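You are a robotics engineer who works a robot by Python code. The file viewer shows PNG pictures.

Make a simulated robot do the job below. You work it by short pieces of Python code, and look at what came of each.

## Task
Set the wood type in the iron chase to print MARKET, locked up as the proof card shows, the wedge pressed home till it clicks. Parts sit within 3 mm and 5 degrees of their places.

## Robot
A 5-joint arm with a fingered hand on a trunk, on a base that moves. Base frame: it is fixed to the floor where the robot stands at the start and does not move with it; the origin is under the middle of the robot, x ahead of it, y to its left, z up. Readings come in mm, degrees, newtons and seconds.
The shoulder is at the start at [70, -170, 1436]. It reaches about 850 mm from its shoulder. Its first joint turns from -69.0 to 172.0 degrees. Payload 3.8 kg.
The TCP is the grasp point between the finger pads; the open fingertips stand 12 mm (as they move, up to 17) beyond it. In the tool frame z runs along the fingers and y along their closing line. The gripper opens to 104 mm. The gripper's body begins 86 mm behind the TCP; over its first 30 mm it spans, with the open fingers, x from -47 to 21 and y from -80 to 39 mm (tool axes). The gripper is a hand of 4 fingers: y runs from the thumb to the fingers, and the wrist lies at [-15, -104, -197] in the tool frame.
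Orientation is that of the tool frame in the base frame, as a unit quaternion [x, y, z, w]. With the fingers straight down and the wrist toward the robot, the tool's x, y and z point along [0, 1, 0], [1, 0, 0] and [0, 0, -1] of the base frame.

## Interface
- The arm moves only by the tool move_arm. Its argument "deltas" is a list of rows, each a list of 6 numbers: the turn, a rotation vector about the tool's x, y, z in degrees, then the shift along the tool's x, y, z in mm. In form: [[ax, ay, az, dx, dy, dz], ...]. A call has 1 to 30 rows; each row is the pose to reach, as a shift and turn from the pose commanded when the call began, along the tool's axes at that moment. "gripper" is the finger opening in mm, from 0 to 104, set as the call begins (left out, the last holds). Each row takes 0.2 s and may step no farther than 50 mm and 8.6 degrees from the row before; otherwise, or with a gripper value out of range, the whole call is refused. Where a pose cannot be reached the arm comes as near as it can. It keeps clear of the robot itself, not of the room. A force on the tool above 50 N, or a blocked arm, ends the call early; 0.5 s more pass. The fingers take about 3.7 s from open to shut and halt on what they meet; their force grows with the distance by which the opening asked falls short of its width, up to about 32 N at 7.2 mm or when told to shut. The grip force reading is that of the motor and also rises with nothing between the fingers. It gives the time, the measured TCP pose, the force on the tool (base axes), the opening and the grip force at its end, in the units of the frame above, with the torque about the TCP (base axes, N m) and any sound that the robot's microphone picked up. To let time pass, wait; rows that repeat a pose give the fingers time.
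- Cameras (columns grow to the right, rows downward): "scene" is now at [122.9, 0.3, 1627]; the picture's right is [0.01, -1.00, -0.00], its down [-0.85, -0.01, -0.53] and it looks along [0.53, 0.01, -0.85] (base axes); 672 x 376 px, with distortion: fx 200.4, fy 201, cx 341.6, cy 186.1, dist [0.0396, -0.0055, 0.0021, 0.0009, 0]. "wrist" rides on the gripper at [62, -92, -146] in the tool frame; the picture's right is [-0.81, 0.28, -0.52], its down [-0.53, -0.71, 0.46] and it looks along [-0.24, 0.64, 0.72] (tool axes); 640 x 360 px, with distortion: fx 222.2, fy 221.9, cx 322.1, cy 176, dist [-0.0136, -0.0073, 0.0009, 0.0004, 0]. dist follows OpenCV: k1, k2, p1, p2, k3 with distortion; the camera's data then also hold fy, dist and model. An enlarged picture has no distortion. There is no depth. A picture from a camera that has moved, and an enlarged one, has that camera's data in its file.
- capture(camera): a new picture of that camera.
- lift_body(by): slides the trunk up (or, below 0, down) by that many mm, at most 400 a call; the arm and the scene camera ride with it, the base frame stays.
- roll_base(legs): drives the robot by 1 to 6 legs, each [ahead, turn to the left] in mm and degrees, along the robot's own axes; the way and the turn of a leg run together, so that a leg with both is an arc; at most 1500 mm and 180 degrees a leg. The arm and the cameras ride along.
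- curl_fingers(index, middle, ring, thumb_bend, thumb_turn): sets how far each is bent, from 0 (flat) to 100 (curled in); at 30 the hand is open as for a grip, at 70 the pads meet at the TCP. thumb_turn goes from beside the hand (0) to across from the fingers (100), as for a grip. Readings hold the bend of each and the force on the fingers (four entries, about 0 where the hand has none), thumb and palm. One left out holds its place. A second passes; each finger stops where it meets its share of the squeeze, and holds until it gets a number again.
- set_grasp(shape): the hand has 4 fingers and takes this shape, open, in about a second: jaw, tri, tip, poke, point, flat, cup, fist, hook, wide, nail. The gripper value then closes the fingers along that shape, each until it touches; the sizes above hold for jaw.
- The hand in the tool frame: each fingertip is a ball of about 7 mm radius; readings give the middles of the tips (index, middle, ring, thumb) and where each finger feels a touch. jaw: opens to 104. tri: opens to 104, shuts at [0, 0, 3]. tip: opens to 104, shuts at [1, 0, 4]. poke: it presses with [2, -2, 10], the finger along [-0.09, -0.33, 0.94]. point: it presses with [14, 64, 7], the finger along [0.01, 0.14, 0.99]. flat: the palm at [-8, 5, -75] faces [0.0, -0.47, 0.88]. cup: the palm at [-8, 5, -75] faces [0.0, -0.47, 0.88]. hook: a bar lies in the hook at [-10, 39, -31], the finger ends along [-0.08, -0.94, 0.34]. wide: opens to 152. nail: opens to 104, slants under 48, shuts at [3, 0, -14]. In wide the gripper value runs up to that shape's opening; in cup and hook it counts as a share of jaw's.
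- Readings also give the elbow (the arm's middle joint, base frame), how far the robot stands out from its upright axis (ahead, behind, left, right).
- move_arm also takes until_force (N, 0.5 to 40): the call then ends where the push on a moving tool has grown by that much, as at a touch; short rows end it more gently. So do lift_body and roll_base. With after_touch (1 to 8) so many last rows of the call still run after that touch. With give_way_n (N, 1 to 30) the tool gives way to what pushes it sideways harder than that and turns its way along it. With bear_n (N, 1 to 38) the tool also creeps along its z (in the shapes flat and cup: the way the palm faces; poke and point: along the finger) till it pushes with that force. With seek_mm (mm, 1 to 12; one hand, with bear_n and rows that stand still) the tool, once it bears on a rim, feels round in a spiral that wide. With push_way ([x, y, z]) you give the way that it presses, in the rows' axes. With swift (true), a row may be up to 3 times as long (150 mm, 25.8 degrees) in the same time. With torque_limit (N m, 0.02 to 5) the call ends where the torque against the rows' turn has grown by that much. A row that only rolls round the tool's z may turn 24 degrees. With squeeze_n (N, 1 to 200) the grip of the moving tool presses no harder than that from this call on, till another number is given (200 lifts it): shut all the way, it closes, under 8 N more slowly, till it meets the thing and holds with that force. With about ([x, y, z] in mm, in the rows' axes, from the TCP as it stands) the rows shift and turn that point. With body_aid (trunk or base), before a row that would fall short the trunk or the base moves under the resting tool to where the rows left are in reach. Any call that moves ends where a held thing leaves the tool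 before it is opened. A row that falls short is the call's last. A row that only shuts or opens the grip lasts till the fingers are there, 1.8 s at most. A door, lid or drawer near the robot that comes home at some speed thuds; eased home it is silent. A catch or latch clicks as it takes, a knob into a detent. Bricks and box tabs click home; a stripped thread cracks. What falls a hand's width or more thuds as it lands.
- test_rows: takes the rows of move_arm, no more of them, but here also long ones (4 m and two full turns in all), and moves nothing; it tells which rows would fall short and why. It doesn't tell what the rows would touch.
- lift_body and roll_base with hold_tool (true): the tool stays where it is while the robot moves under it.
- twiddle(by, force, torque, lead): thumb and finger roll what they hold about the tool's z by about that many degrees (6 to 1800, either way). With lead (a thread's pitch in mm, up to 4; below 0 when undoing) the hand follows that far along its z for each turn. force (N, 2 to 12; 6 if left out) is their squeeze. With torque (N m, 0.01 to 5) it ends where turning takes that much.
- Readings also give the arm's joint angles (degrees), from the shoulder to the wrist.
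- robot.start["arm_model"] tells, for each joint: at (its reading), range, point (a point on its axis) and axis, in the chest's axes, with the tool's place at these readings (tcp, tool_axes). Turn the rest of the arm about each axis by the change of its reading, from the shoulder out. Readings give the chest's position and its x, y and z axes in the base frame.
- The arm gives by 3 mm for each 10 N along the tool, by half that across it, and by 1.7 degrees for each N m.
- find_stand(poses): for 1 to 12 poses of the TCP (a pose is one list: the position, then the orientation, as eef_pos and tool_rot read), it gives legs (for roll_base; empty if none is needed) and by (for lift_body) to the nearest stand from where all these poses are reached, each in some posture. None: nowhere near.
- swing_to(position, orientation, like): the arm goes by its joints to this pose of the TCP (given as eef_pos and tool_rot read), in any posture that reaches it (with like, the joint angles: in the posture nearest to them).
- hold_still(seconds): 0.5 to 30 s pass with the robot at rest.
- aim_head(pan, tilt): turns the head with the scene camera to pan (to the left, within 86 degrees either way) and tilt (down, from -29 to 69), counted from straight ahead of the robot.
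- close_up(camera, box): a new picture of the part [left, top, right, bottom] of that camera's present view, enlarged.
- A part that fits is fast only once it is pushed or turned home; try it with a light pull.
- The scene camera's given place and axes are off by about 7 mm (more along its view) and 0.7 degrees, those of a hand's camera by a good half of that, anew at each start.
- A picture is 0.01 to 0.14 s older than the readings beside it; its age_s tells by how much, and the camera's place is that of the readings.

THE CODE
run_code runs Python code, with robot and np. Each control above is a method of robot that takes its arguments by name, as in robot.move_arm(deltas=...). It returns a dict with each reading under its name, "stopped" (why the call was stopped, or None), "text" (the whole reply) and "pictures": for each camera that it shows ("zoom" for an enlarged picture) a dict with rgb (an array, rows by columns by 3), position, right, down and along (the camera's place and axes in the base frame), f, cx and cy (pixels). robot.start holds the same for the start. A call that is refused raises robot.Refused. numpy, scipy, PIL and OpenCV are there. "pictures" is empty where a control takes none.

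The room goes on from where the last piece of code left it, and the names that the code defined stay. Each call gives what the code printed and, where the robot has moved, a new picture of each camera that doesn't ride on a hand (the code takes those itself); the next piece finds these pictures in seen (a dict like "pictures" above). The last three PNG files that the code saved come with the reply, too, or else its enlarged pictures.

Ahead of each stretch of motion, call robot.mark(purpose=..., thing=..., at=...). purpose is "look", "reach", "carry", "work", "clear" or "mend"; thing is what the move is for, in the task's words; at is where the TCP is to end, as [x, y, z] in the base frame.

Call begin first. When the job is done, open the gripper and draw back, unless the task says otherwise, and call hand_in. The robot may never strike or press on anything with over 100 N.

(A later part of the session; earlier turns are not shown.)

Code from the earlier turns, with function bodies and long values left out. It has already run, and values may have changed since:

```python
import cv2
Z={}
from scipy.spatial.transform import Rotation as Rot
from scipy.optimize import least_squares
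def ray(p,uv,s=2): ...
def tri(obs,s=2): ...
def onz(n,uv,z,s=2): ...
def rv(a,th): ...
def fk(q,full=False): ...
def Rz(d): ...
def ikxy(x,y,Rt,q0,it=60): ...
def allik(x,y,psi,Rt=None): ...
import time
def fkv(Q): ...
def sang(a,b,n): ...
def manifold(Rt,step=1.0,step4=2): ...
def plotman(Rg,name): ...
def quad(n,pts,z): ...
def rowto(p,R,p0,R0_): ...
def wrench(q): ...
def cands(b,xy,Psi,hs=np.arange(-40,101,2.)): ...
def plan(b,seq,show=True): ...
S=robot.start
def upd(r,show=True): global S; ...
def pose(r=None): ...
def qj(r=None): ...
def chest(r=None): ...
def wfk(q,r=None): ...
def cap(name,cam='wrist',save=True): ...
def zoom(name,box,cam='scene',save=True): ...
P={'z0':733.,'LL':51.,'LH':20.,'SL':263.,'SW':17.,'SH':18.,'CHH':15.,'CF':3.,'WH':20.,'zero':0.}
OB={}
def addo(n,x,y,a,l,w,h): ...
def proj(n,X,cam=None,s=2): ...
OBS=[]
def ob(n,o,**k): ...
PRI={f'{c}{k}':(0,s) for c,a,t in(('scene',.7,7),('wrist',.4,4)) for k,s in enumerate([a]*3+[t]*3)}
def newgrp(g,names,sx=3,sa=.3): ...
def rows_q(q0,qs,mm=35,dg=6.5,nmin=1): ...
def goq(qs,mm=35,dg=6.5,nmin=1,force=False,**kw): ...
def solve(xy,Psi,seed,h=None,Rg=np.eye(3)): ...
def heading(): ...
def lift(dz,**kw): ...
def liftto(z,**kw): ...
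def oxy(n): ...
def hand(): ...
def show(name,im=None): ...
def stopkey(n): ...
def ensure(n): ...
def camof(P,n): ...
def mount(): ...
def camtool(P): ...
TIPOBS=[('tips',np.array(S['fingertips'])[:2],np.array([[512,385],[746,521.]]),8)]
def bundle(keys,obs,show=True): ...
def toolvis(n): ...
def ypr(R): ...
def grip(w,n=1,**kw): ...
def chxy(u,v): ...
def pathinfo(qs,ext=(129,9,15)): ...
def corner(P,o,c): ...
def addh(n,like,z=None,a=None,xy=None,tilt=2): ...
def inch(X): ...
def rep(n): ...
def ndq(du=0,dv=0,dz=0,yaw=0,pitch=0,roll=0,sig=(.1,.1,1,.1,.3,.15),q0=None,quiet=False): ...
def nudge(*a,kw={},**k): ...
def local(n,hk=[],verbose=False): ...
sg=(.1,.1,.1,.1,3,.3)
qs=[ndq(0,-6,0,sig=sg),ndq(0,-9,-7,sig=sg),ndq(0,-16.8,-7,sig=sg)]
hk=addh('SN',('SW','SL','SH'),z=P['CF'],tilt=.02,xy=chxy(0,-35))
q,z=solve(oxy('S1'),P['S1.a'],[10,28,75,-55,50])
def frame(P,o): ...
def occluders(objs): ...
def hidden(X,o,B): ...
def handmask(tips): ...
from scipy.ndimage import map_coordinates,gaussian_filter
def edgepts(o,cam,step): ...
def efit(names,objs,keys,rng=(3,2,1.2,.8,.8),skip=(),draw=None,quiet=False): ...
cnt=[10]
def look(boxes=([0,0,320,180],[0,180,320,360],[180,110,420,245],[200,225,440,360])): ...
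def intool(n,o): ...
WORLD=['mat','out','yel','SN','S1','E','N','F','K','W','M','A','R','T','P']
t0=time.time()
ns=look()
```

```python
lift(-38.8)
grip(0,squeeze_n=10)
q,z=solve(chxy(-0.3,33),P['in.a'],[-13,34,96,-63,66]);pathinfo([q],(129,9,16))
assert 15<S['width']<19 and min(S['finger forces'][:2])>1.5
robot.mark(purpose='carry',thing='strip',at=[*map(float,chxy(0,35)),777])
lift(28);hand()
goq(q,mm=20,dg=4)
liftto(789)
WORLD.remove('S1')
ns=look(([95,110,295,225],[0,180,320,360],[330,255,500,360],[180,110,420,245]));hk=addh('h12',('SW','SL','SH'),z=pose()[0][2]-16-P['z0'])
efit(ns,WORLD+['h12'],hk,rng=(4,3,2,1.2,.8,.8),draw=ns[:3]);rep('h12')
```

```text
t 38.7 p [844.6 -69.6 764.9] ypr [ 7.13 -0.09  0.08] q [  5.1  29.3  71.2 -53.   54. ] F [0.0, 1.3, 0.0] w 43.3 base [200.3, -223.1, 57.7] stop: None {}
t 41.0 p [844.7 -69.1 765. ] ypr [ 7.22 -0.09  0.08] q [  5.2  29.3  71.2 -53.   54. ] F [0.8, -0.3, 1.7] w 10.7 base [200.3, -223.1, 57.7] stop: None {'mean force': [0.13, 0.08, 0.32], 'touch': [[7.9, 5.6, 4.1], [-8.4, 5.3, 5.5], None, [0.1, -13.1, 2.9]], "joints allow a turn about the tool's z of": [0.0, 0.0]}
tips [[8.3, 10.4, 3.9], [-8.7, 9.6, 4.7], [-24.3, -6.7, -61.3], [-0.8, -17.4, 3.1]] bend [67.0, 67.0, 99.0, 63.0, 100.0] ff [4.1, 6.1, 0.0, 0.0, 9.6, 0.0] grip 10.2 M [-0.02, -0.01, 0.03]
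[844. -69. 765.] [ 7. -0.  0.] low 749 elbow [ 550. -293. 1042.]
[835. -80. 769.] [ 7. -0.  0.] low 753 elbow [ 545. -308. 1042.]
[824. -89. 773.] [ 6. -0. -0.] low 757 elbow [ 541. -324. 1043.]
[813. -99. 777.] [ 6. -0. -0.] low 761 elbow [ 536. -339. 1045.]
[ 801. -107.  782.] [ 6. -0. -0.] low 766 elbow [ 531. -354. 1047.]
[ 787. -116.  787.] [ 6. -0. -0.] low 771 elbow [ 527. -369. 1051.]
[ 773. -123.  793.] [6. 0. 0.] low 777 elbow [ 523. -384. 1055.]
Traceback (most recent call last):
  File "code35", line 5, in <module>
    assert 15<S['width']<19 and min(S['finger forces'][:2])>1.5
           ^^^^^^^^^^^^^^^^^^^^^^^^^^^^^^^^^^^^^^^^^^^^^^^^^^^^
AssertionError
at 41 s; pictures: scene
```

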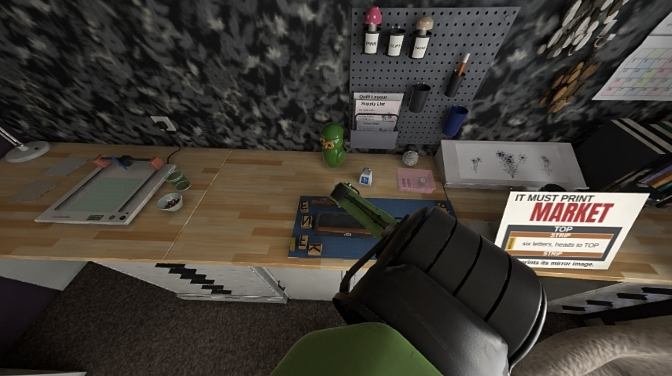

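```python
def gmid():
    t=np.array(S['fingertips']);return (t[:2,1].mean()+t[3,1])/2,t[:2,1].mean()-t[3,1],np.degrees(np.arctan2(t[1,1]-t[0,1],t[0,0]-t[1,0]))
robot.mark(purpose='carry',thing='strip',at=[*map(float,chxy(0,38)),777])
lift(28);hand();print(gmid())
ns=look(([95,110,295,225],[0,180,320,360],[330,255,500,360],[180,110,420,245]));p,R=pose();hk=addh('h12',('SW','SL','SH'),z=p[2]-15-P['z0'],a=7.2+gmid()[2]/2,xy=p[:2]+R[:2,1]*gmid()[0])
efit(ns,[w for w in WORLD if w!='S1']+['h12'],hk,rng=(5,4,3,2,1.2,.8,.8),draw=[ns[0],ns[2]]);rep('h12');intool(ns[0],'h12')
```

```text
t 42.0 p [843.4 -70.  793.8] ypr [ 7.13 -0.09  0.08] q [  5.1  29.3  71.2 -53.   54. ] F [-0.2, -0.9, -0.2] w 10.4 base [200.3, -223.1, 57.7] stop: None {'touch': [[8.6, 5.5, 3.8], [-9.3, 5.0, 5.2], None, [-0.2, -13.1, 3.4]]}
tips [[9.0, 10.6, 4.3], [-9.8, 9.4, 5.3], [-25.2, -5.0, -63.8], [-0.8, -17.4, 3.1]] bend [67.0, 68.0, 100.0, 62.0, 100.0] ff [4.2, 5.6, 0.0, 0.0, 9.9, 0.0] grip 10.4 M [0.01, 0.01, -0.01]
(np.float64(-3.6999999999999993), np.float64(27.4), np.float64(-3.6522227803063334))
fit {'mat': (14, 0.06), 'E': (66, 0.72), 'h12': (130, 0.13), 'out': (48, 0.4), 'N': (66, 0.99)}
w@42.0 [0.07, -0.04, 0.01, 0.15, -0.95, -0.3]
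tool u,v,z [-45.79 108.64  40.46] [ 7.25 -0.05  0.15]
h12 centre u,v,z [-45.17 103.09  25.26] yaw 0.35 pitch,roll 1.91 1.36
    {'FL': [-173.8, 111.0, 28.0], 'FR': [83.4, 112.4, 21.9], 'NR': [83.5, 95.1, 22.5], 'NL': [-173.7, 93.8, 28.6]}
h12 top centre in tool [-0.9  -4.99 -2.19] dyaw -1.09 world offset [-4.84 -1.53  2.19]
at 42 s; pictures: scene, w12a.png, w12c.png
```

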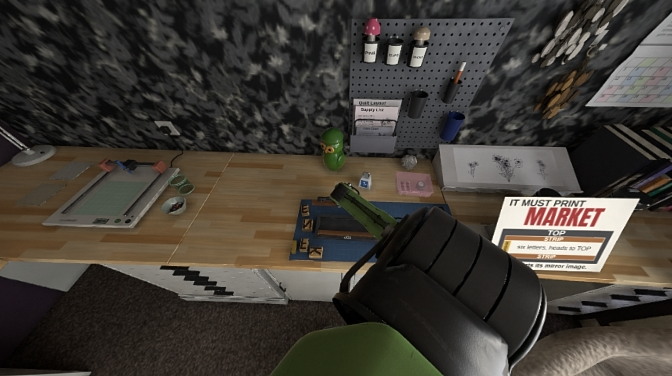

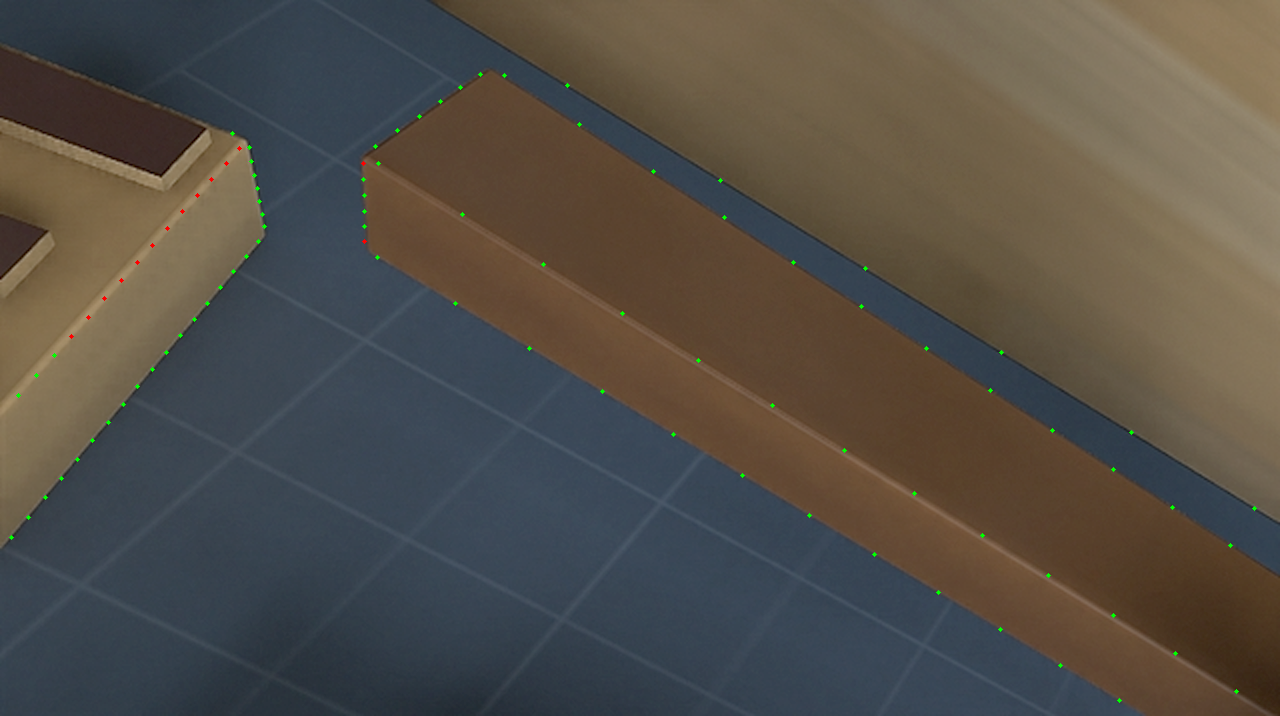

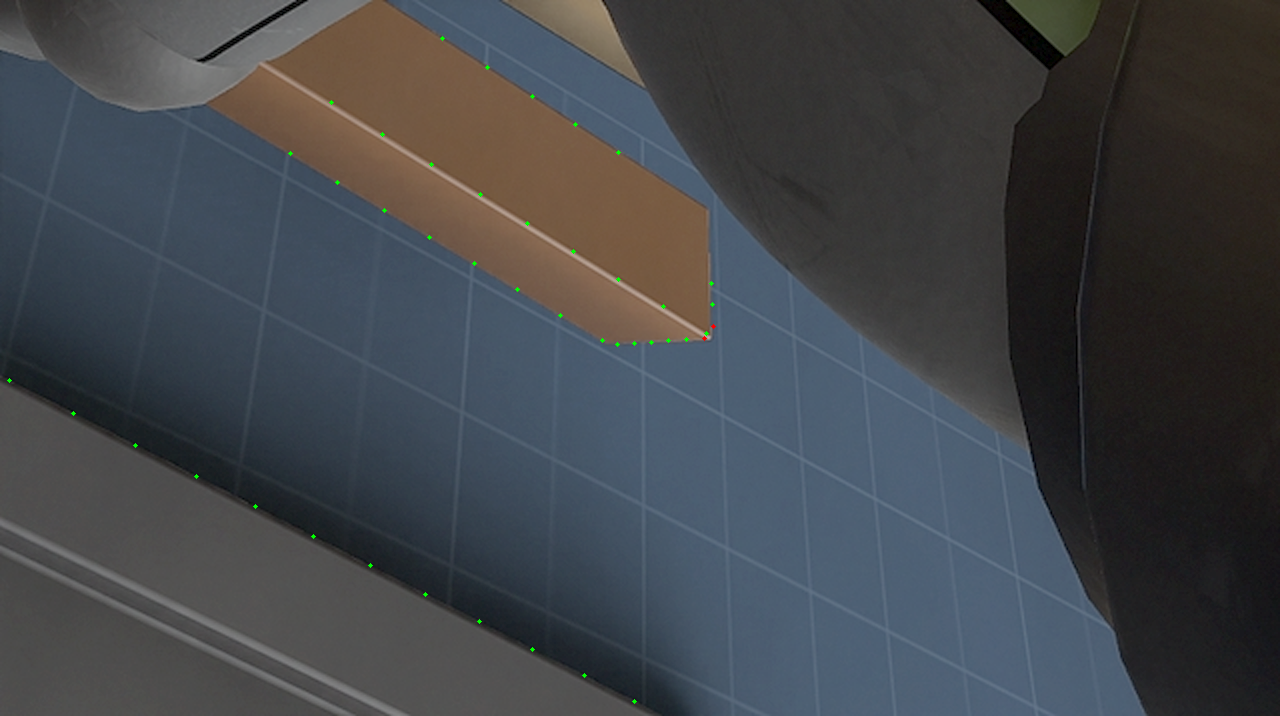

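```python
WORLD.remove('S1')
nudge(45.17+0.35,33.5-103.09,25,-0.35,0,-1.36,sig=(.1,.1,30,.1,.1,.1),kw=dict(mm=20,dg=4))
liftto(784)
def carry_guess(old,nold,new,like):
    p0,R0_=toolvis(nold);c,Ro,d=frame(P,old);p,R=pose();c=p+R@R0_.T@(c-p0);e=Rot.from_matrix(R@R0_.T@Ro).as_euler('ZYX',degrees=True)
    hk=addh(new,like,z=c[2]-P['z0'],a=e[0],xy=c[:2]);P[new+'.p'],P[new+'.r']=e[1:];return hk
BS=([95,110,295,225],[0,130,320,310],[330,255,500,360],[110,225,350,360])
hk=carry_guess('h12',ns[0],'h13',('SW','SL','SH'));ns=look(BS)
efit(ns,WORLD+['h13'],hk,draw=[ns[0],ns[2]]);rep('h13');hand()
```

```text
nudge u,v,z,yaw,pitch,roll [ 45.52 -69.59  27.31  -0.34   0.01  -1.36] dq [-17.08   4.91  23.44 -10.     9.64]
t 43.6 p [ 780.9 -123.   822.2] ypr [ 6.81 -0.18 -1.07] q [-12.   34.3  94.8 -63.   63.9] F [1.3, 0.4, -0.4] w 10.4 base [200.3, -223.1, 57.7] stop: None {'touch': [[9.0, 4.7, 3.9], [-9.2, 5.0, 5.2], None, [-0.7, -13.3, 3.0]], "joints allow a turn about the tool's z of": [0.0, 0.0]}
t 44.6 p [ 779.6 -121.8  783.8] ypr [ 6.81 -0.09 -1.14] q [-12.   34.2  94.8 -63.   63.9] F [0.1, -0.3, -1.5] w 10.4 base [200.3, -223.1, 57.7] stop: None {'touch': [[9.1, 5.6, 3.8], [-8.8, 5.4, 4.6], None, [-0.3, -13.0, 3.9]]}
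fit {'mat': (3, 0.08), 'out': (94, 0.38), 'N': (64, 0.97), 'h13': (128, 0.36), 'SN': (111, 0.71), 'yel': (42, 1.02)}
w@44.6 [-0.01, -0.05, -0.06, 1.17, -0.21, -0.41]
tool u,v,z [-1.09 39.55 30.13] [ 6.89 -0.29 -1.15]
h13 centre u,v,z [ 1.19 33.18 16.26] yaw 0.54 pitch,roll 2.15 1.25
    {'FL': [-127.5, 40.7, 18.7], 'FR': [129.7, 42.9, 13.1], 'NR': [129.9, 25.7, 13.8], 'NL': [-127.3, 23.4, 19.4]}
tips [[9.0, 10.6, 4.3], [-9.8, 9.4, 5.3], [-25.2, -5.0, -63.8], [-0.8, -17.4, 3.1]] bend [67.0, 68.0, 100.0, 62.0, 100.0] ff [4.3, 5.7, 0.1, 0.0, 9.9, 0.0] grip 9.9 M [0.01, 0.02, 0.01]
at 45 s; pictures: scene, w13a.png, w13c.png
```

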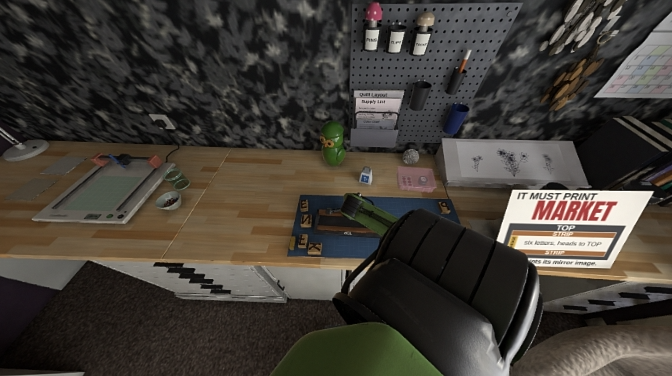

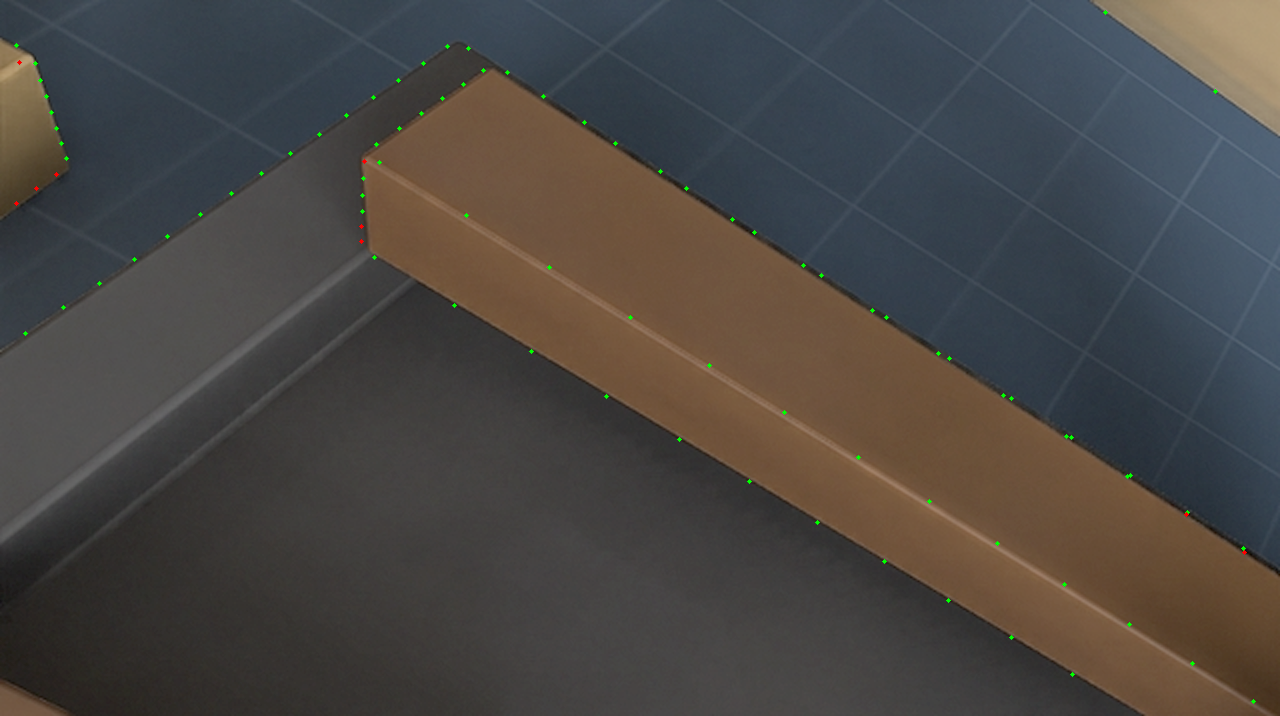

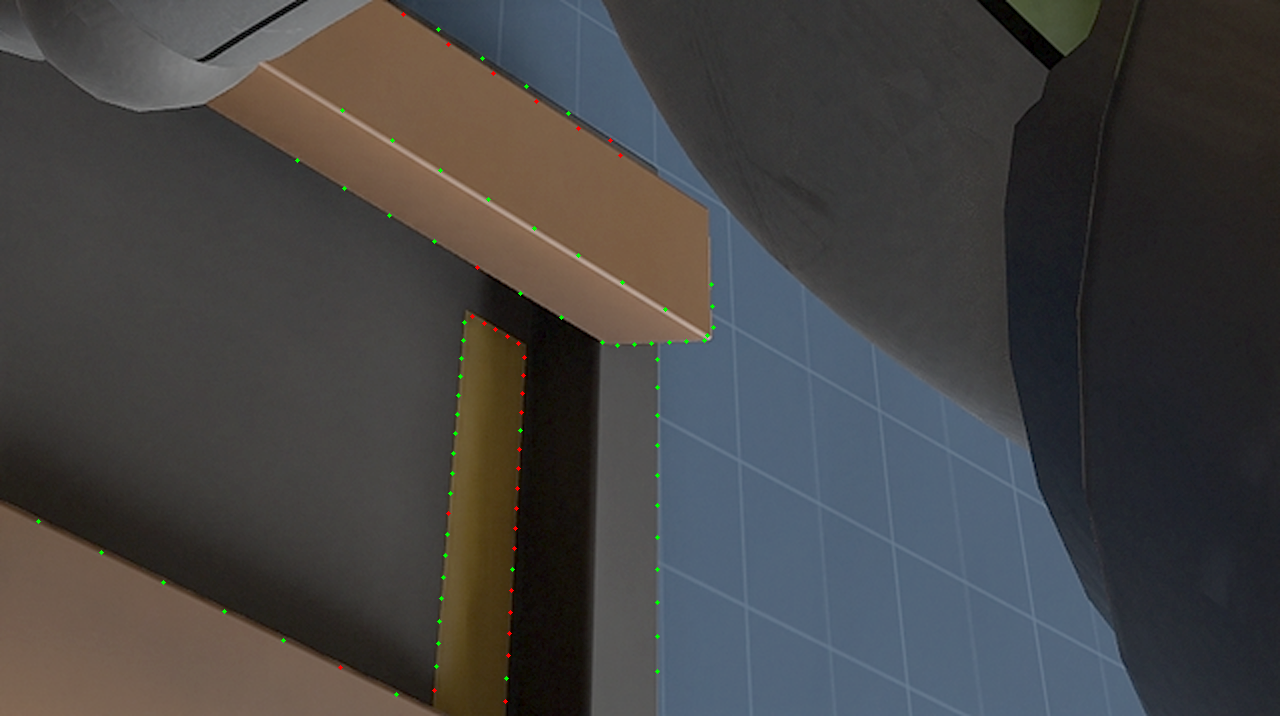

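```python
def sbox(X,w=80):
    cap('stmp','scene',False);u,v=proj('stmp',X,None,1)[0];return [u-w/2,v-w*9/32,u+w/2,v+w*9/32]
def chp(u,v,z): return np.r_[chxy(u,v),P['z0']+P['CF']+z]
zoom('s13a',sbox(chp(-110,10,15),70));zoom('s13b',sbox(chp(100,10,15),70));
```

```text
at 45 s; pictures: s13a.png, s13b.png
```

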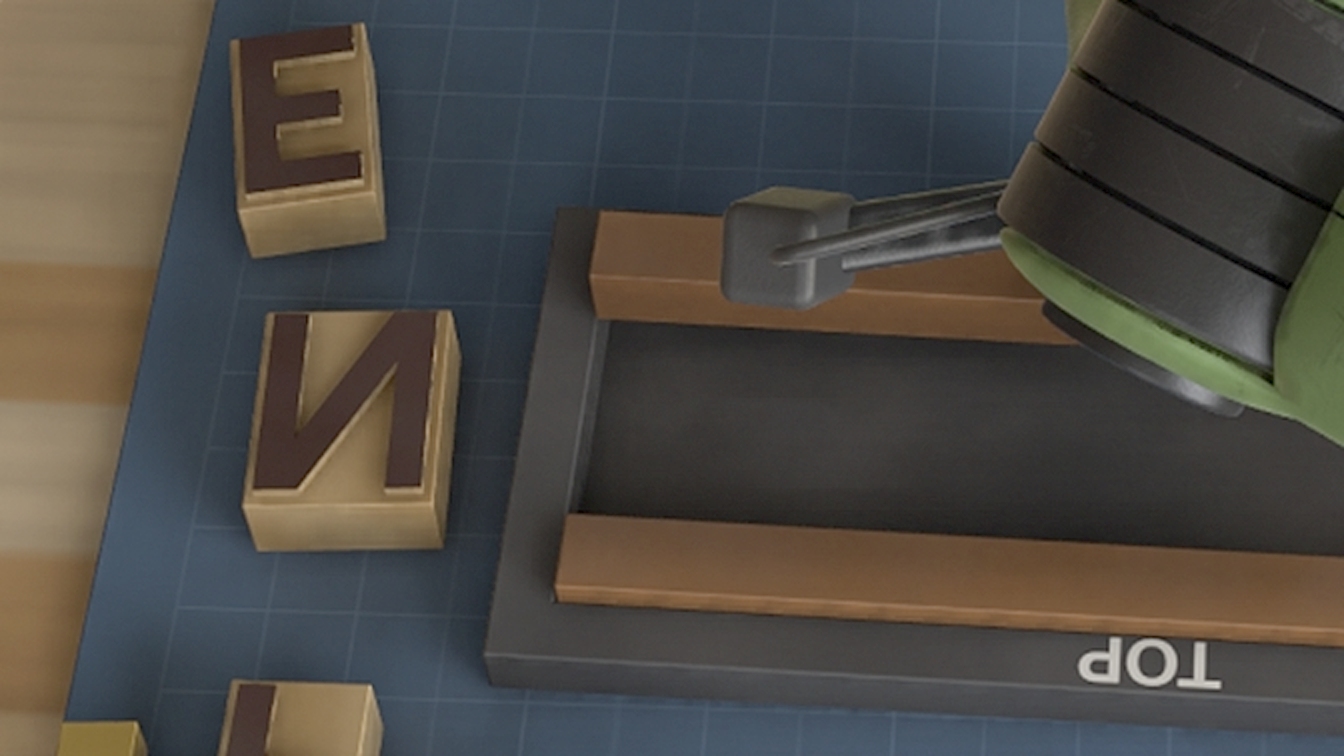

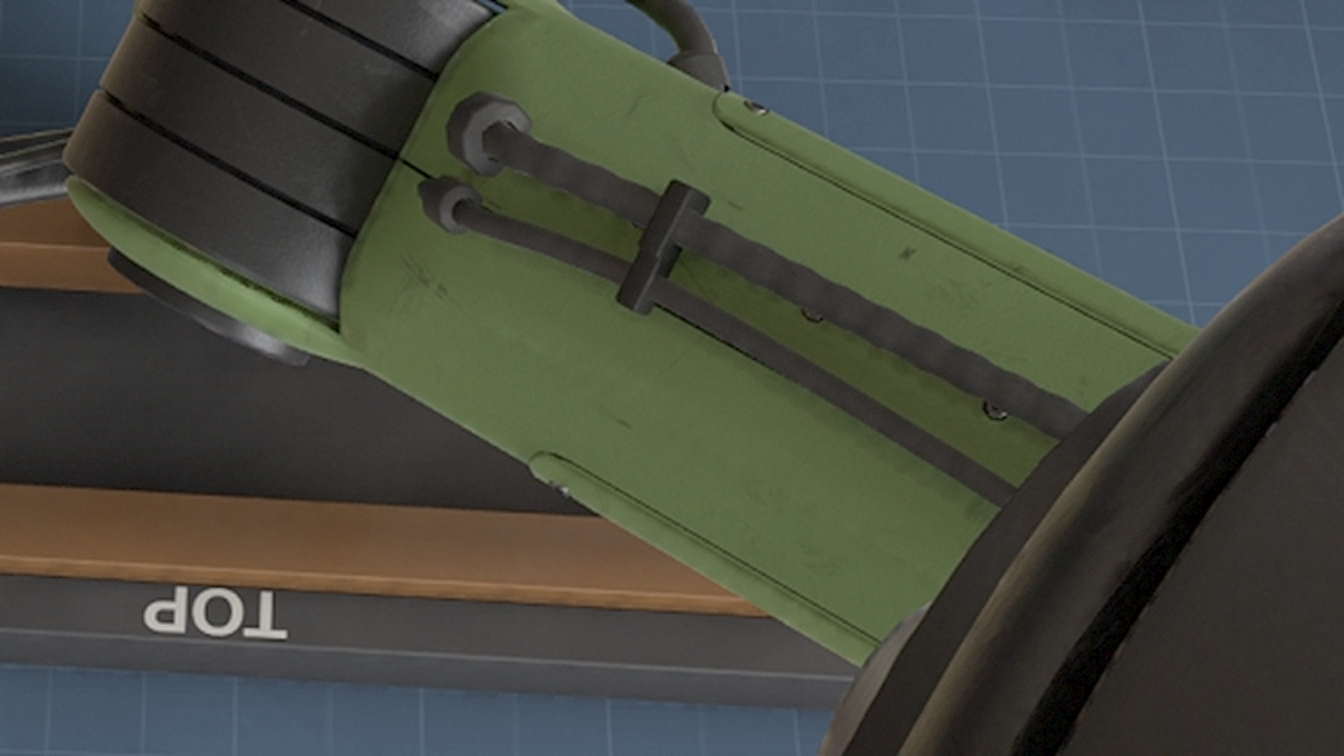

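```python
ob('s13a','h13',FL=(599,210),NL=(589,273),NLb=(597,318));ob('s13a','out',FL=(556,207),NL=(484,652));ob('s13a','SN',FL=(567,513),NL=(556,584));ob('s13a','N',FL=(266,311),FR=(453,310),NR=(436,502),NL=(244,504))
ob('w13a','h13',FL=(493,67),NL=(362,157),NLb=(368,253));ob('w13a','out',FL=(458,40));ob('w13c','h13',FR=(709,207),NR=(712,340),NRb=(607,345));ob('w13c','out',FR=(657,169));ob('w13c','yel',FL=(467,311),FR=(526,345))
efit(ns+['s13a'],WORLD+['h13'],hk,rng=(1,.6,.5,.4),skip=('h13','N'));rep('h13')
efit(ns+['s13a'],WORLD+['h13'],hk,rng=(.5,.4,.4),skip=('N',));rep('h13')
for o in OBS:
    if o[0] in('w13a','w13c','s13a'): print(o[:3],(proj(o[0],corner(P,o[1],o[2]))[0]-o[3]).round(1),end=' ')
```

```text
fit {'mat': (22, 0.16), 'out': (181, 0.26), 'SN': (158, 0.49), 'yel': (42, 1.12), 'E': (96, 0.96), 'F': (32, 0.32), 'W': (10, 0.47)}
s@44.6 [0.01, -0.01, -0.02, -0.19, -0.2, 0.04]
w@44.6 [-0.01, -0.04, -0.11, 1.26, -0.21, -0.41]
tool u,v,z [-1.02 39.56 30.11] [ 6.84 -0.27 -1.14]
h13 centre u,v,z [-0.79 34.62 14.27] yaw -0.47 pitch,roll 0.25 -0.5
    {'FL': [-129.3, 44.3, 13.1], 'FR': [127.9, 42.2, 15.4], 'NR': [127.8, 24.9, 15.4], 'NL': [-129.5, 27.0, 13.2]}
fit {'mat': (22, 0.17), 'out': (181, 0.26), 'h13': (167, 0.32), 'SN': (158, 0.54), 'yel': (42, 1.05), 'E': (96, 1.0), 'F': (32, 0.28), 'W': (10, 0.46)}
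s@44.6 [-0.0, -0.01, -0.0, -0.27, -0.19, 0.17]
w@44.6 [-0.01, -0.05, -0.11, 1.21, -0.16, -0.47]
tool u,v,z [-1.05 39.55 30.07] [ 6.84 -0.29 -1.15]
h13 centre u,v,z [-1.46 34.25 13.74] yaw -0.64 pitch,roll 2.75 -0.85
    {'FL': [-130.0, 44.2, 11.4], 'FR': [127.2, 41.5, 15.2], 'NR': [127.0, 24.3, 16.1], 'NL': [-130.2, 27.0, 12.2]}
('s13a', 'h13', 'FL') [-1.2  1.7] ('s13a', 'h13', 'NL') [-2.6  0.7] ('s13a', 'h13', 'NLb') [-3.3 -0.2] ('s13a', 'out', 'FL') [ 0.1 -1.3] ('s13a', 'out', 'NL') [-2.7 -0.5] ('s13a', 'SN', 'FL') [-3.4 -0.6] ('s13a', 'SN', 'NL') [-3.5 -0.7] ('s13a', 'N', 'FL') [-0.5  0.2] ('s13a', 'N', 'FR') [-4.4 -1.3] ('s13a', 'N', 'NR') [-5.5 -0.4] ('s13a', 'N', 'NL') [-3.5  0.3] ('w13a', 'h13', 'FL') [-5.6  2.5] ('w13a', 'h13', 'NL') [-1.  -4.9] ('w13a', 'h13', 'NLb') [-6.  -4.2] ('w13a', 'out', 'FL') [-2.4  0.1] ('w13c', 'h13', 'FR') [-4.2  2. ] ('w13c', 'h13', 'NR') [ 0.  -3.1] ('w13c', 'h13', 'NRb') [1.3 1.9] ('w13c', 'out', 'FR') [0.  0.9] ('w13c', 'yel', 'FL') [-1.8 -0.2] ('w13c', 'yel', 'FR') [-0.8  1. ]
at 45 s; pictures: none, as the robot has not moved
```

```python
P.update(rS=.7,rL=.7,rC=.7,YZ=P['CF']+.1);PRI.update(rS=(.7,.1),rL=(.7,.1),rC=(.7,.1));OB['yel']=('yel','yel.l','yel.w','YZ')
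def rkey(o): return 'zero' if o in('mat','yel') else 'rC' if o in('out','inw') else 'rS' if OB[o][3]=='SH' else 'rL'
OB['inw']=('in','inb.l','inb.w','CHH')
def edgepts(o,cam,step):
    c,R,d=frame(P,o);a=(cam-c)@R;E=[];cs=[(1,1),(1,-1),(-1,-1),(-1,1)];vis=[a[0]>d[0],a[1]<-d[1],a[0]<-d[0],a[1]>d[1]];nn=np.array([(1,0,0),(0,-1,0),(-1,0,0),(0,1,0.)])
    for i in range(4):
        A,B_=cs[i],cs[(i+1)%4]
        if o in('mat','yel') or not vis[i]: E.append(((*A,1),(*B_,1),nn[i]+[0,0,1]))
        if o in('mat','yel') or OB[o][3]=='WH': continue
        if vis[i]: E.append(((*A,0),(*B_,0),nn[i]-[0,0,1]))
        if vis[i]!=vis[i-1]: E.append(((*A,0),(*A,1),nn[i]+nn[i-1]))
    L=[]
    for A,B_,m in E:
        A=np.array(A,float);B_=np.array(B_,float);ln=np.linalg.norm((B_-A)*d);n=int(np.clip(ln/step,6,40));t=np.linspace(1.8/ln,1-1.8/ln,n)
        L.append(np.c_[A+t[:,None]*(B_-A),np.tile((B_-A)*d/ln,(n,1)),np.tile(m,(n,1))])
    L=np.vstack(L);m=np.cross(L[:,3:6],L[:,:3]*d-a);m/=np.linalg.norm(m,axis=1)[:,None];m*=np.sign((m*L[:,6:]).sum(1))[:,None];L[:,6:]=m-L[:,6:]
    return L
def epos(Pp,o,L,fr): c,R,d=fr;return c+(L[:,:3]*d+Pp[rkey(o)]*L[:,6:])@R.T
def efit(names,objs,keys,rng=(3,2,1.2,.8,.5),skip=(),draw=None,quiet=False,mw=0.5):
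    gs=sorted({ensure(n) for n in names});keys=[f'{g}.{k}' for g in gs for k in range(6)]+keys
    for n in names:
        if objs is not None: Z[n]['objs']=list(objs)
        if 'F' not in Z[n]:
            im=gaussian_filter(Z[n]['rgb'].astype(float),(.7,.7,0))+6;s=im.sum(2);Z[n]['F']=[0.25*np.log(s),2*(im[...,0]-im[...,2])/s,3*im[...,1]/s]
        if 'G' not in Z[n]: im=gaussian_filter(Z[n]['rgb'].astype(float),(.7,.7,0));Z[n]['G']=[im[...,k] for k in range(3)]
    man=[o for o in OBS if o[0] in names] if mw else []
    for rg in rng:
        M=[]
        for n in names:
            B=occluders(Z[n]['objs']);cam=camof(P,n);H,W=Z[n]['rgb'].shape[:2];hm=handmask(Z[n]['S']['fingertips']) if Z[n]['cam']=='wrist' else None
            for o in Z[n]['objs']:
                if o in skip: continue
                L=edgepts(o,cam[0],2.);fr=frame(P,o);X=epos(P,o,L,fr);Xs=fr[0]+(L[:,:3]*fr[2])@fr[1].T;uv=proj(n,X,cam,1);dep=(X-cam[0])@cam[1][:,2]
                ok=(dep>30)&(uv[:,0]>4)&(uv[:,0]<W-5)&(uv[:,1]>4)&(uv[:,1]<H-5)
                if not ok.any(): continue
                ok&=~hidden(Xs,cam[0],B)
                if hm is not None:
                    w=np.nan_to_num(proj('w3',X,cam)).clip(0,[1279,719]).astype(int);ok&=hm[w[:,1],w[:,0]]==0
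                if 'mask' in Z[n]: ok&=np.array([cv2.pointPolygonTest(np.array(Z[n]['mask'],np.float32),(float(2*u[0]),float(2*u[1])),False)<0 for u in uv])
                if not ok.any(): continue
                L,X,uv,dep=L[ok],X[ok],uv[ok],dep[ok];t=proj(n,X+L[:,3:6]@fr[1].T,cam,1)-uv;t/=np.linalg.norm(t,axis=1)[:,None];N=np.c_[-t[:,1],t[:,0]]
                ppm=Z[n]['f']/dep;r=np.maximum(rg*ppm,2.);s=np.arange(-np.ceil(r.max())-1,np.ceil(r.max())+1.1,.5)
                G=uv[:,None,None]+s[None,:,None,None]*N[:,None,None]+np.arange(-3,4,1.5)[None,None,:,None]*t[:,None,None]
                C=np.stack([map_coordinates(F,[G[...,1],G[...,0]],order=1,mode='nearest').mean(2) for F in Z[n]['G']],-1);D=np.gradient(C,.5,axis=1)/(C.sum(2).mean(1)[:,None,None]+18)
                g=np.sqrt((.3*D.sum(2))**2+(2*(D[...,0]-D[...,2]))**2+(2*D[...,1]-D[...,0]-D[...,2])**2*2)
                pk=(g>=np.roll(g,1,1))&(g>=np.roll(g,-1,1))&(np.abs(s)[None]<=r[:,None]);sc=g*pk*np.exp(-.5*(s[None]/r[:,None])**2);j=sc.argmax(1).clip(1,len(s)-2);i=np.arange(len(j))
                a,b,c_=g[i,j-1],g[i,j],g[i,j+1];off=s[j]+.5*np.clip(.5*(a-c_)/(a-2*b+c_-1e-12),-1,1);ok=sc[i,j]>0.02
                if ok.any(): M.append((n,o,L[ok],(uv+off[:,None]*N)[ok],N[ok],np.clip(b[ok]/0.1,.25,1)))
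        def res(x,raw=False):
            Pp=dict(P);Pp.update(zip(keys,x));cams={n:camof(Pp,n) for n in names};fr={o:frame(Pp,o) for o in {m[1] for m in M}};out=[]
            for n,o,L,uv,N,w in M: out.append(((proj(n,epos(Pp,o,L,fr[o]),cams[n],1)-uv)*N).sum(1)*(1 if raw else w))
            if raw: return out
            for o in man: out.append(mw*(proj(o[0],corner(Pp,o[1],o[2]),cams[o[0]])[0]-o[3]))
            e=np.concatenate(out);e=np.sign(e)*0.6*np.sqrt(np.log1p((e/0.6)**2))
            ex=[(proj(n,X,camtool(Pp))-uv).ravel()/sg for n,X,uv,sg in TIPOBS] if 'wrist0' in keys else []
            return np.concatenate([e,[(Pp[k]-PRI[k][0])/PRI[k][1] for k in keys if k in PRI]]+ex)
        s_=least_squares(res,[P[k] for k in keys],x_scale='jac',max_nfev=12 if len(keys)<40 else 5);P.update(zip(keys,map(float,s_.x)))
    E=res(s_.x,True);efit.sd=dict(zip(keys,0.5*np.sqrt(np.diag(np.linalg.pinv(s_.jac.T@s_.jac)))))
    if not quiet:
        st={}
        for m,e in zip(M,E): st.setdefault(m[1],[]).append(e)
        print('fit',{o:(len(np.concatenate(v)),round(float(np.median(np.abs(np.concatenate(v)))),2)) for o,v in st.items()})
        for g in gs[:3]: print(g,[round(P[f'{g}.{k}'],2) for k in range(6)])
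        if Z[names[0]]['cam']=='wrist': p,R=toolvis(names[0]);print('tool u,v,z',inch(p),ypr(R))
    for n in (draw or []):
        im=(255*(cv2.resize(Z[n]['rgb'],None,fx=2,fy=2,interpolation=cv2.INTER_CUBIC)/255.)**0.65).astype(np.uint8)
        for m,e in zip(M,E):
            if m[0]==n:
                for u,ee in zip(proj(n,epos(P,m[1],m[2],frame(P,m[1]))),e): cv2.circle(im,(int(round(u[0])),int(round(u[1]))),2,(0,255,0) if abs(ee)<.8 else (255,0,0),-1)
        show(n,im)
W0=['mat','out','yel','S1','S2','E','N','F','K','W','M','A','R','T','P']
early=['L','R','C','wR','wC','s1','w1a','w1b','w1c','w2a','w2b','w3a','w3b']
for n in early: Z[n]['objs']=W0
Z['s1']['mask']=[(1344,230),(1200,290),(1080,440),(1020,630),(930,756),(1344,756)];Z['s13a']['mask']=[(715,180),(1060,0),(1344,0),(1344,460),(1200,430),(1000,290),(715,315)]
Wn=[w for w in W0 if w!='S2']
for n,h in(('w5','h5'),('w6','h6'),('w7','h7'),('w8','SN')):
    for s_ in 'ab': Z[n+s_]['objs']=Wn+[h]
alln=early+['w5a','w5b','w7a','w7b','w8a','w8b']+[f'w{i}{c}' for i in(11,12,13) for c in 'abcd']+['s13a']
keys=[k for k in P if '@' not in k and k.split('.')[0] not in('zero','h6','W','WH','CF','inb') and k not in('in.l','in.w','SN.p','SN.r')]
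t0=time.time();efit(alln,None,keys,rng=(1,.6,.5),mw=0,skip=('W',));print(time.time()-t0)
print({k:(round(P[k],2),round(float(efit.sd[k]),2)) for k in keys})
for h in('h7','SN','h12','h13'):rep(h)
```

```text
Traceback (most recent call last):
  File "code40", line 81, in <module>
    t0=time.time();efit(alln,None,keys,rng=(1,.6,.5),mw=0,skip=('W',));print(time.time()-t0)
                   ~~~~^^^^^^^^^^^^^^^^^^^^^^^^^^^^^^^^^^^^^^^^^^^^^^^
  File "code40", line 31, in efit
    B=occluders(Z[n]['objs']);cam=camof(P,n);H,W=Z[n]['rgb'].shape[:2];hm=handmask(Z[n]['S']['fingertips']) if Z[n]['cam']=='wrist' else None
                ~~~~^^^^^^^^
KeyError: 'objs'
at 45 s; pictures: none, as the robot has not moved
```

```python
for c in 'abcd':
    Z['w11'+c]['objs']=WORLD+['S1'];Z['w12'+c]['objs']=WORLD+['h12'];Z['w13'+c]['objs']=WORLD+['h13']
Z['s13a']['objs']=WORLD+['h13']
t0=time.time();efit(alln,None,keys,rng=(1,.6,.5),mw=0,skip=('W',));print(time.time()-t0)
print({k:(round(P[k],2),round(float(efit.sd[k]),2)) for k in keys})
for h in('h7','SN','h12','h13'):rep(h)
```

```text
code40:59: RuntimeWarning: invalid value encountered in sqrt
  E=res(s_.x,True);efit.sd=dict(zip(keys,0.5*np.sqrt(np.diag(np.linalg.pinv(s_.jac.T@s_.jac)))))
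fit {'mat': (544, 0.12), 'out': (1453, 0.17), 'yel': (397, 0.09), 'S1': (702, 0.08), 'S2': (580, 0.07), 'E': (455, 0.08), 'N': (800, 0.1), 'F': (341, 0.09), 'K': (309, 0.09), 'M': (168, 0.06), 'A': (154, 0.09), 'R': (225, 0.08), 'T': (158, 0.08), 'P': (286, 0.07), 'h7': (1, 235.9), 'SN': (177, 0.25), 'h12': (124, 0.09), 'h13': (166, 0.13)}
s@0.0 [-0.01, -0.01, -0.02, -0.21, -0.36, -0.04]
s@10.1 [0.01, 0.01, 0.0, 0.14, 0.02, -0.03]
s@44.6 [-0.01, -0.0, 0.01, 0.02, 0.32, 0.04]
13.740126609802246
{'z0': (749.28, 0.65), 'LL': (50.06, 0.03), 'LH': (20.7, 0.05), 'SL': (257.4, 0.14), 'SW': (17.73, 0.03), 'SH': (18.08, 0.05), 'CHH': (16.0, 0.04), 'E.x': (795.29, 0.49), 'E.y': (86.21, 0.28), 'E.a': (18.97, 0.06), 'E.w': (32.07, 0.04), 'N.x': (720.61, 0.48), 'N.y': (53.54, 0.28), 'N.a': (10.39, 0.05), 'N.w': (42.05, 0.05), 'F.x': (629.38, 0.48), 'F.y': (41.83, 0.3), 'F.a': (7.4, 0.08), 'F.w': (30.15, 0.05), 'K.x': (607.48, 0.47), 'K.y': (-13.47, 0.3), 'K.a': (6.94, 0.07), 'K.l': (40.06, 0.04), 'S1.x': (844.53, 0.48), 'S1.y': (-69.29, 0.26), 'S1.a': (7.27, 0.04), 'S2.x': (885.89, 0.53), 'S2.y': (-374.18, 0.27), 'S2.a': (10.38, 0.04), 'in.x': (740.51, 0.48), 'in.y': (-127.01, 0.26), 'in.a': (5.85, 0.04), 'out.l': (115.13, 0.07), 'out.w': (286.92, 0.15), 'yel.x': (752.97, 0.49), 'yel.y': (-247.5, 0.26), 'yel.a': (5.84, 0.08), 'yel.l': (50.08, 0.08), 'yel.w': (13.0, 0.03), 'R.x': (808.82, 0.56), 'R.y': (-484.29, 0.3), 'R.a': (2.6, 0.11), 'R.w': (38.14, 0.08), 'A.x': (772.91, 0.59), 'A.y': (-556.66, 0.32), 'A.a': (-40.61, 0.15), 'A.w': (44.14, 0.09), 'M.x': (693.77, 0.57), 'M.y': (-535.03, 0.32), 'M.a': (-2.2, 0.13), 'M.w': (50.16, 0.08), 'T.x': (674.74, 0.56), 'T.y': (-470.54, 0.31), 'T.a': (-11.26, 0.18), 'T.l': (35.85, 0.23), 'P.x': (890.0, 0.59), 'P.y': (-539.6, 0.32), 'P.a': (12.47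, 0.11), 'P.w': (34.0, 0.11), 'mat.x': (759.47, 0.49), 'mat.y': (-248.86, 0.26), 'mat.a': (7.35, 0.04), 'mat.l': (299.58, 0.16), 'mat.w': (719.15, 0.35), 'scene0': (-0.2, 0.03), 'scene1': (0.37, 0.03), 'scene2': (0.21, 0.04), 'scene3': (3.33, 0.61), 'scene4': (2.21, 0.5), 'scene5': (3.1, 0.87), 'wrist0': (0.01, 0.02), 'wrist1': (-0.02, 0.02), 'wrist2': (-0.31, 0.03), 'wrist3': (3.34, 0.19), 'wrist4': (-3.47, 0.21), 'wrist5': (2.99, 0.77), 'h5.x': (38589.01, 0.0), 'h5.y': (15825.04, 0.0), 'h5.a': (-18469.01, 0.0), 'h5.z': (-16149.25, nan), 'h5.p': (0.0, 1.0), 'h5.r': (0.0, 1.0), 'h7.x': (-68512.33, 0.0), 'h7.y': (10394.26, 0.0), 'h7.a': (60403.22, 0.0), 'h7.z': (104335.27, 0.0), 'h7.p': (0.0, 0.05), 'h7.r': (-0.0, 0.05), 'SN.x': (706.28, 0.48), 'SN.y': (-130.0, 0.27), 'SN.a': (5.9, 0.04), 'SN.z': (3.53, 0.09), 'h12.x': (839.73, 0.48), 'h12.y': (-70.26, 0.3), 'h12.a': (5.89, 0.07), 'h12.z': (27.57, 0.16), 'h12.p': (0.46, 0.27), 'h12.r': (0.67, 0.12), 'h13.x': (775.18, 0.48), 'h13.y': (-122.28, 0.26), 'h13.a': (5.38, 0.05), 'h13.z': (17.91, 0.09), 'h13.p': (0.63, 0.24), 'h13.r': (-0.66, 0.06), 'rS': (0.52, 0.04), 'rL': (0.79, 0.04), 'rC': (0.71, 0.04), 'YZ': (4.44, 0.04)}
h7 centre u,v,z [-17521.46 -67820.73 104331.6 ] yaw 60397.37 pitch,roll 0.0 -0.0
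    {'FL': [-17529.2, -67692.0, 104331.6], 'FR': [-17496.1, -67947.2, 104331.6], 'NR': [-17513.7, -67949.5, 104331.6], 'NL': [-17546.8, -67694.2, 104331.6]}
SN centre u,v,z [ -0.51 -34.36  -0.14] yaw 0.05 pitch,roll 0.0 0.0
    {'FL': [-129.2, -25.6, -0.1], 'FR': [128.2, -25.4, -0.1], 'NR': [128.2, -43.1, -0.1], 'NL': [-129.2, -43.3, -0.1]}
h12 centre u,v,z [-46.34 104.48  23.89] yaw 0.05 pitch,roll 0.46 0.67
    {'FL': [-175.0, 113.2, 25.3], 'FR': [82.3, 113.4, 22.3], 'NR': [82.4, 95.7, 22.4], 'NL': [-175.0, 95.5, 25.5]}
h13 centre u,v,z [-1.17 34.97 14.23] yaw -0.47 pitch,roll 0.63 -0.66
    {'FL': [-129.8, 44.9, 12.6], 'FR': [127.6, 42.8, 15.6], 'NR': [127.4, 25.1, 15.8], 'NL': [-129.9, 27.1, 12.8]}
at 45 s; pictures: none, as the robot has not moved
```

```python
P.update({'CF':4.,'inb.l':87.05,'inb.w':258.95,'SN.z':4.});P['SN.x'],P['SN.y']=chxy(-0.5,-34.6)
OBS=[o for o in OBS if o[1] not in('h5','h6','h7')]
nudge(1.3,-1.2,0,0.47,0,0.66,sig=(.1,.1,.3,.1,.3,.1))
lift(-4.5,until_force=3);hand()
hk=carry_guess('h13','w13a','h14',('SW','SL','SH'));ns=look(BS);zoom('s14a',sbox(chp(-110,10,15),70),save=False);Z['s14a']['mask']=Z['s13a']['mask']
efit(ns+['s14a'],WORLD+['h14'],hk,rng=(2,1.2,.8,.5,.4),draw=[ns[0],ns[2]]);rep('h14')
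```

```text
nudge u,v,z,yaw,pitch,roll [ 1.3  -1.2  -0.03  0.46 -0.41  0.64] dq [-0.94  0.4   0.45  1.22  0.69]
t 45.2 p [ 779.  -123.9  783.3] ypr [ 7.22 -0.45 -0.52] q [-12.9  34.6  95.1 -61.7  64.4] F [-1.0, -0.5, -0.2] w 10.4 base [200.3, -223.1, 57.7] stop: None {'touch': [[9.4, 4.8, 4.2], [-9.4, 5.4, 4.9], None, [-0.2, -12.9, 3.1]], "joints allow a turn about the tool's z of": [0.0, 0.0]}
t 46.1 p [ 778.7 -124.2  778.5] ypr [ 7.22 -0.45 -0.52] q [-13.   34.7  95.  -61.6  64.5] F [-0.7, 0.7, 0.1] w 10.1 base [200.3, -223.1, 57.7] stop: None {'touch': [[8.0, 4.7, 4.1], [-8.5, 5.3, 5.3], None, [-0.3, -13.1, 3.0]]}
tips [[9.0, 10.6, 4.3], [-8.8, 9.8, 4.8], [-25.6, -3.7, -66.0], [-0.8, -17.4, 3.1]] bend [67.0, 67.0, 100.0, 62.0, 100.0] ff [4.7, 5.9, 0.0, 0.0, 10.6, 0.0] grip 9.9 M [0.01, 0.0, -0.01]
fit {'mat': (29, 0.04), 'out': (198, 0.25), 'SN': (112, 0.2), 'N': (142, 0.09), 'h14': (164, 0.1), 'yel': (52, 0.1), 'E': (87, 0.12), 'F': (35, 0.14), 'W': (9, 1.6)}
s@46.1 [-0.01, 0.01, 0.01, -0.03, 0.07, 0.06]
w@46.1 [-0.09, 0.03, 0.06, -0.98, -0.36, 0.14]
tool u,v,z [ 0.63 38.28 25.88] [ 7.34 -0.55 -0.63]
h14 centre u,v,z [ 0.92 34.37  8.8 ] yaw 0.12 pitch,roll 0.6 -0.19
    {'FL': [-127.8, 43.0, 8.3], 'FR': [129.6, 43.5, 9.1], 'NR': [129.6, 25.8, 9.3], 'NL': [-127.8, 25.2, 8.5]}
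at 46 s; pictures: scene, w14a.png, w14c.png
```

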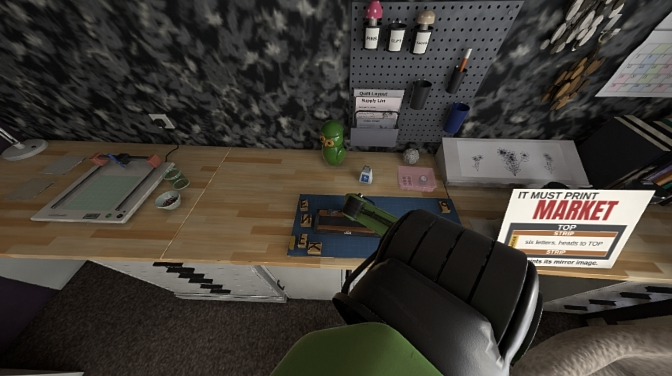

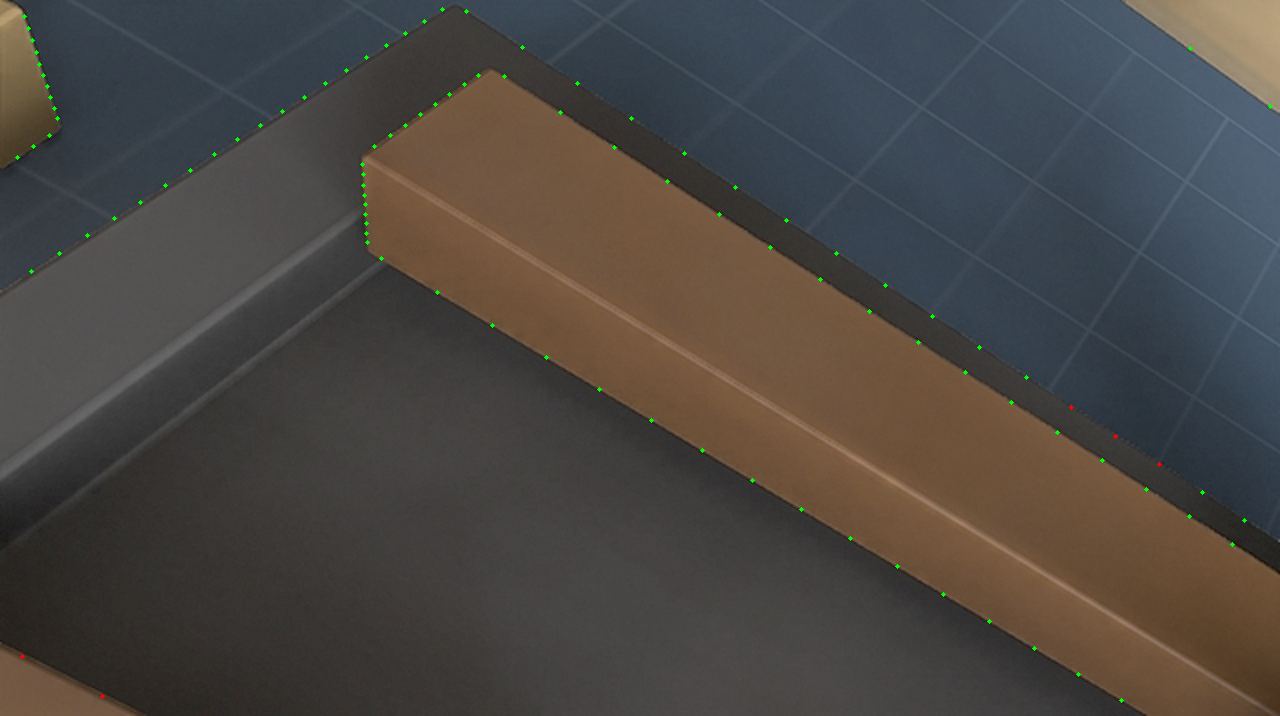

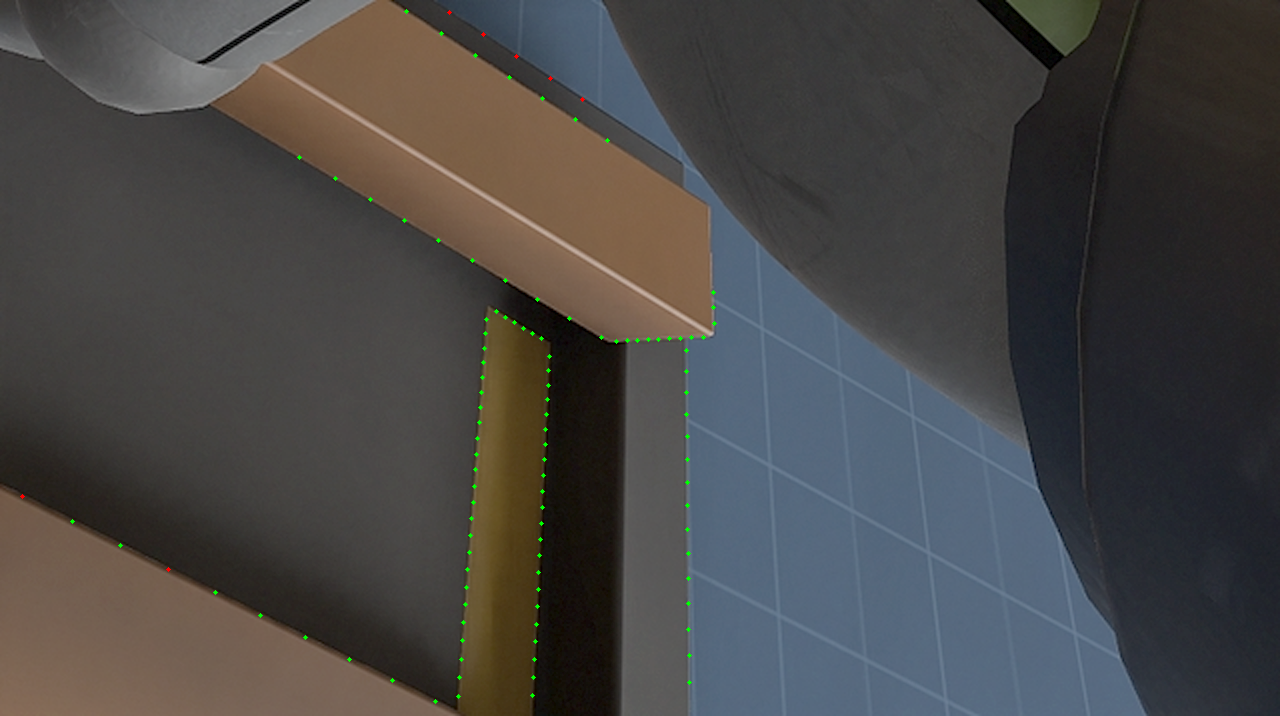

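```python
robot.mark(purpose='clear',thing='strip',at=[779,-124,778])
grip(42)
hk=addh('SF',('SW','SL','SH'),z=4.,tilt=.02,xy=chxy(0.5,33.5));ns=look(BS)
efit(ns,WORLD+['SF'],['SF.x','SF.y','SF.a'],rng=(3,2,1.2,.8,.5,.4),draw=[ns[0],ns[2]]);rep('SF')
```

```text
t 47.4 p [ 778.4 -124.2  778.4] ypr [ 7.22 -0.45 -0.52] q [-13.   34.6  95.  -61.6  64.5] F [-0.4, 0.0, -0.2] w 40.9 base [200.3, -223.1, 57.7] stop: None {'mean force': [-0.04, -0.02, 0.06], "joints allow a turn about the tool's z of": [0.0, 0.0]}
tips [[8.7, 28.5, 3.9], [-7.7, 27.9, 4.1], [-25.3, -6.9, -56.1], [0.2, -29.3, 3.5]] bend [54.0, 54.0, 96.0, 54.0, 100.0] ff [0.1, 0.0, 0.0, 0.0, 0.0, 0.0] grip 0.1 M [0.02, 0.03, 0.0]
fit {'mat': (2, 0.52), 'out': (124, 0.26), 'SN': (75, 0.24), 'N': (50, 0.1), 'SF': (145, 0.08), 'yel': (52, 0.07)}
w@47.4 [-0.1, 0.03, 0.06, -1.08, -0.34, 0.18]
tool u,v,z [ 0.64 37.93 25.81] [ 7.34 -0.53 -0.65]
SF centre u,v,z [ 0.78 33.62  0.  ] yaw 0.52 pitch,roll 0.0 0.0
    {'FL': [-128.0, 41.3, 0.0], 'FR': [129.4, 43.7, 0.0], 'NR': [129.6, 25.9, 0.0], 'NL': [-127.8, 23.6, 0.0]}
at 47 s; pictures: scene, w15a.png, w15c.png
```

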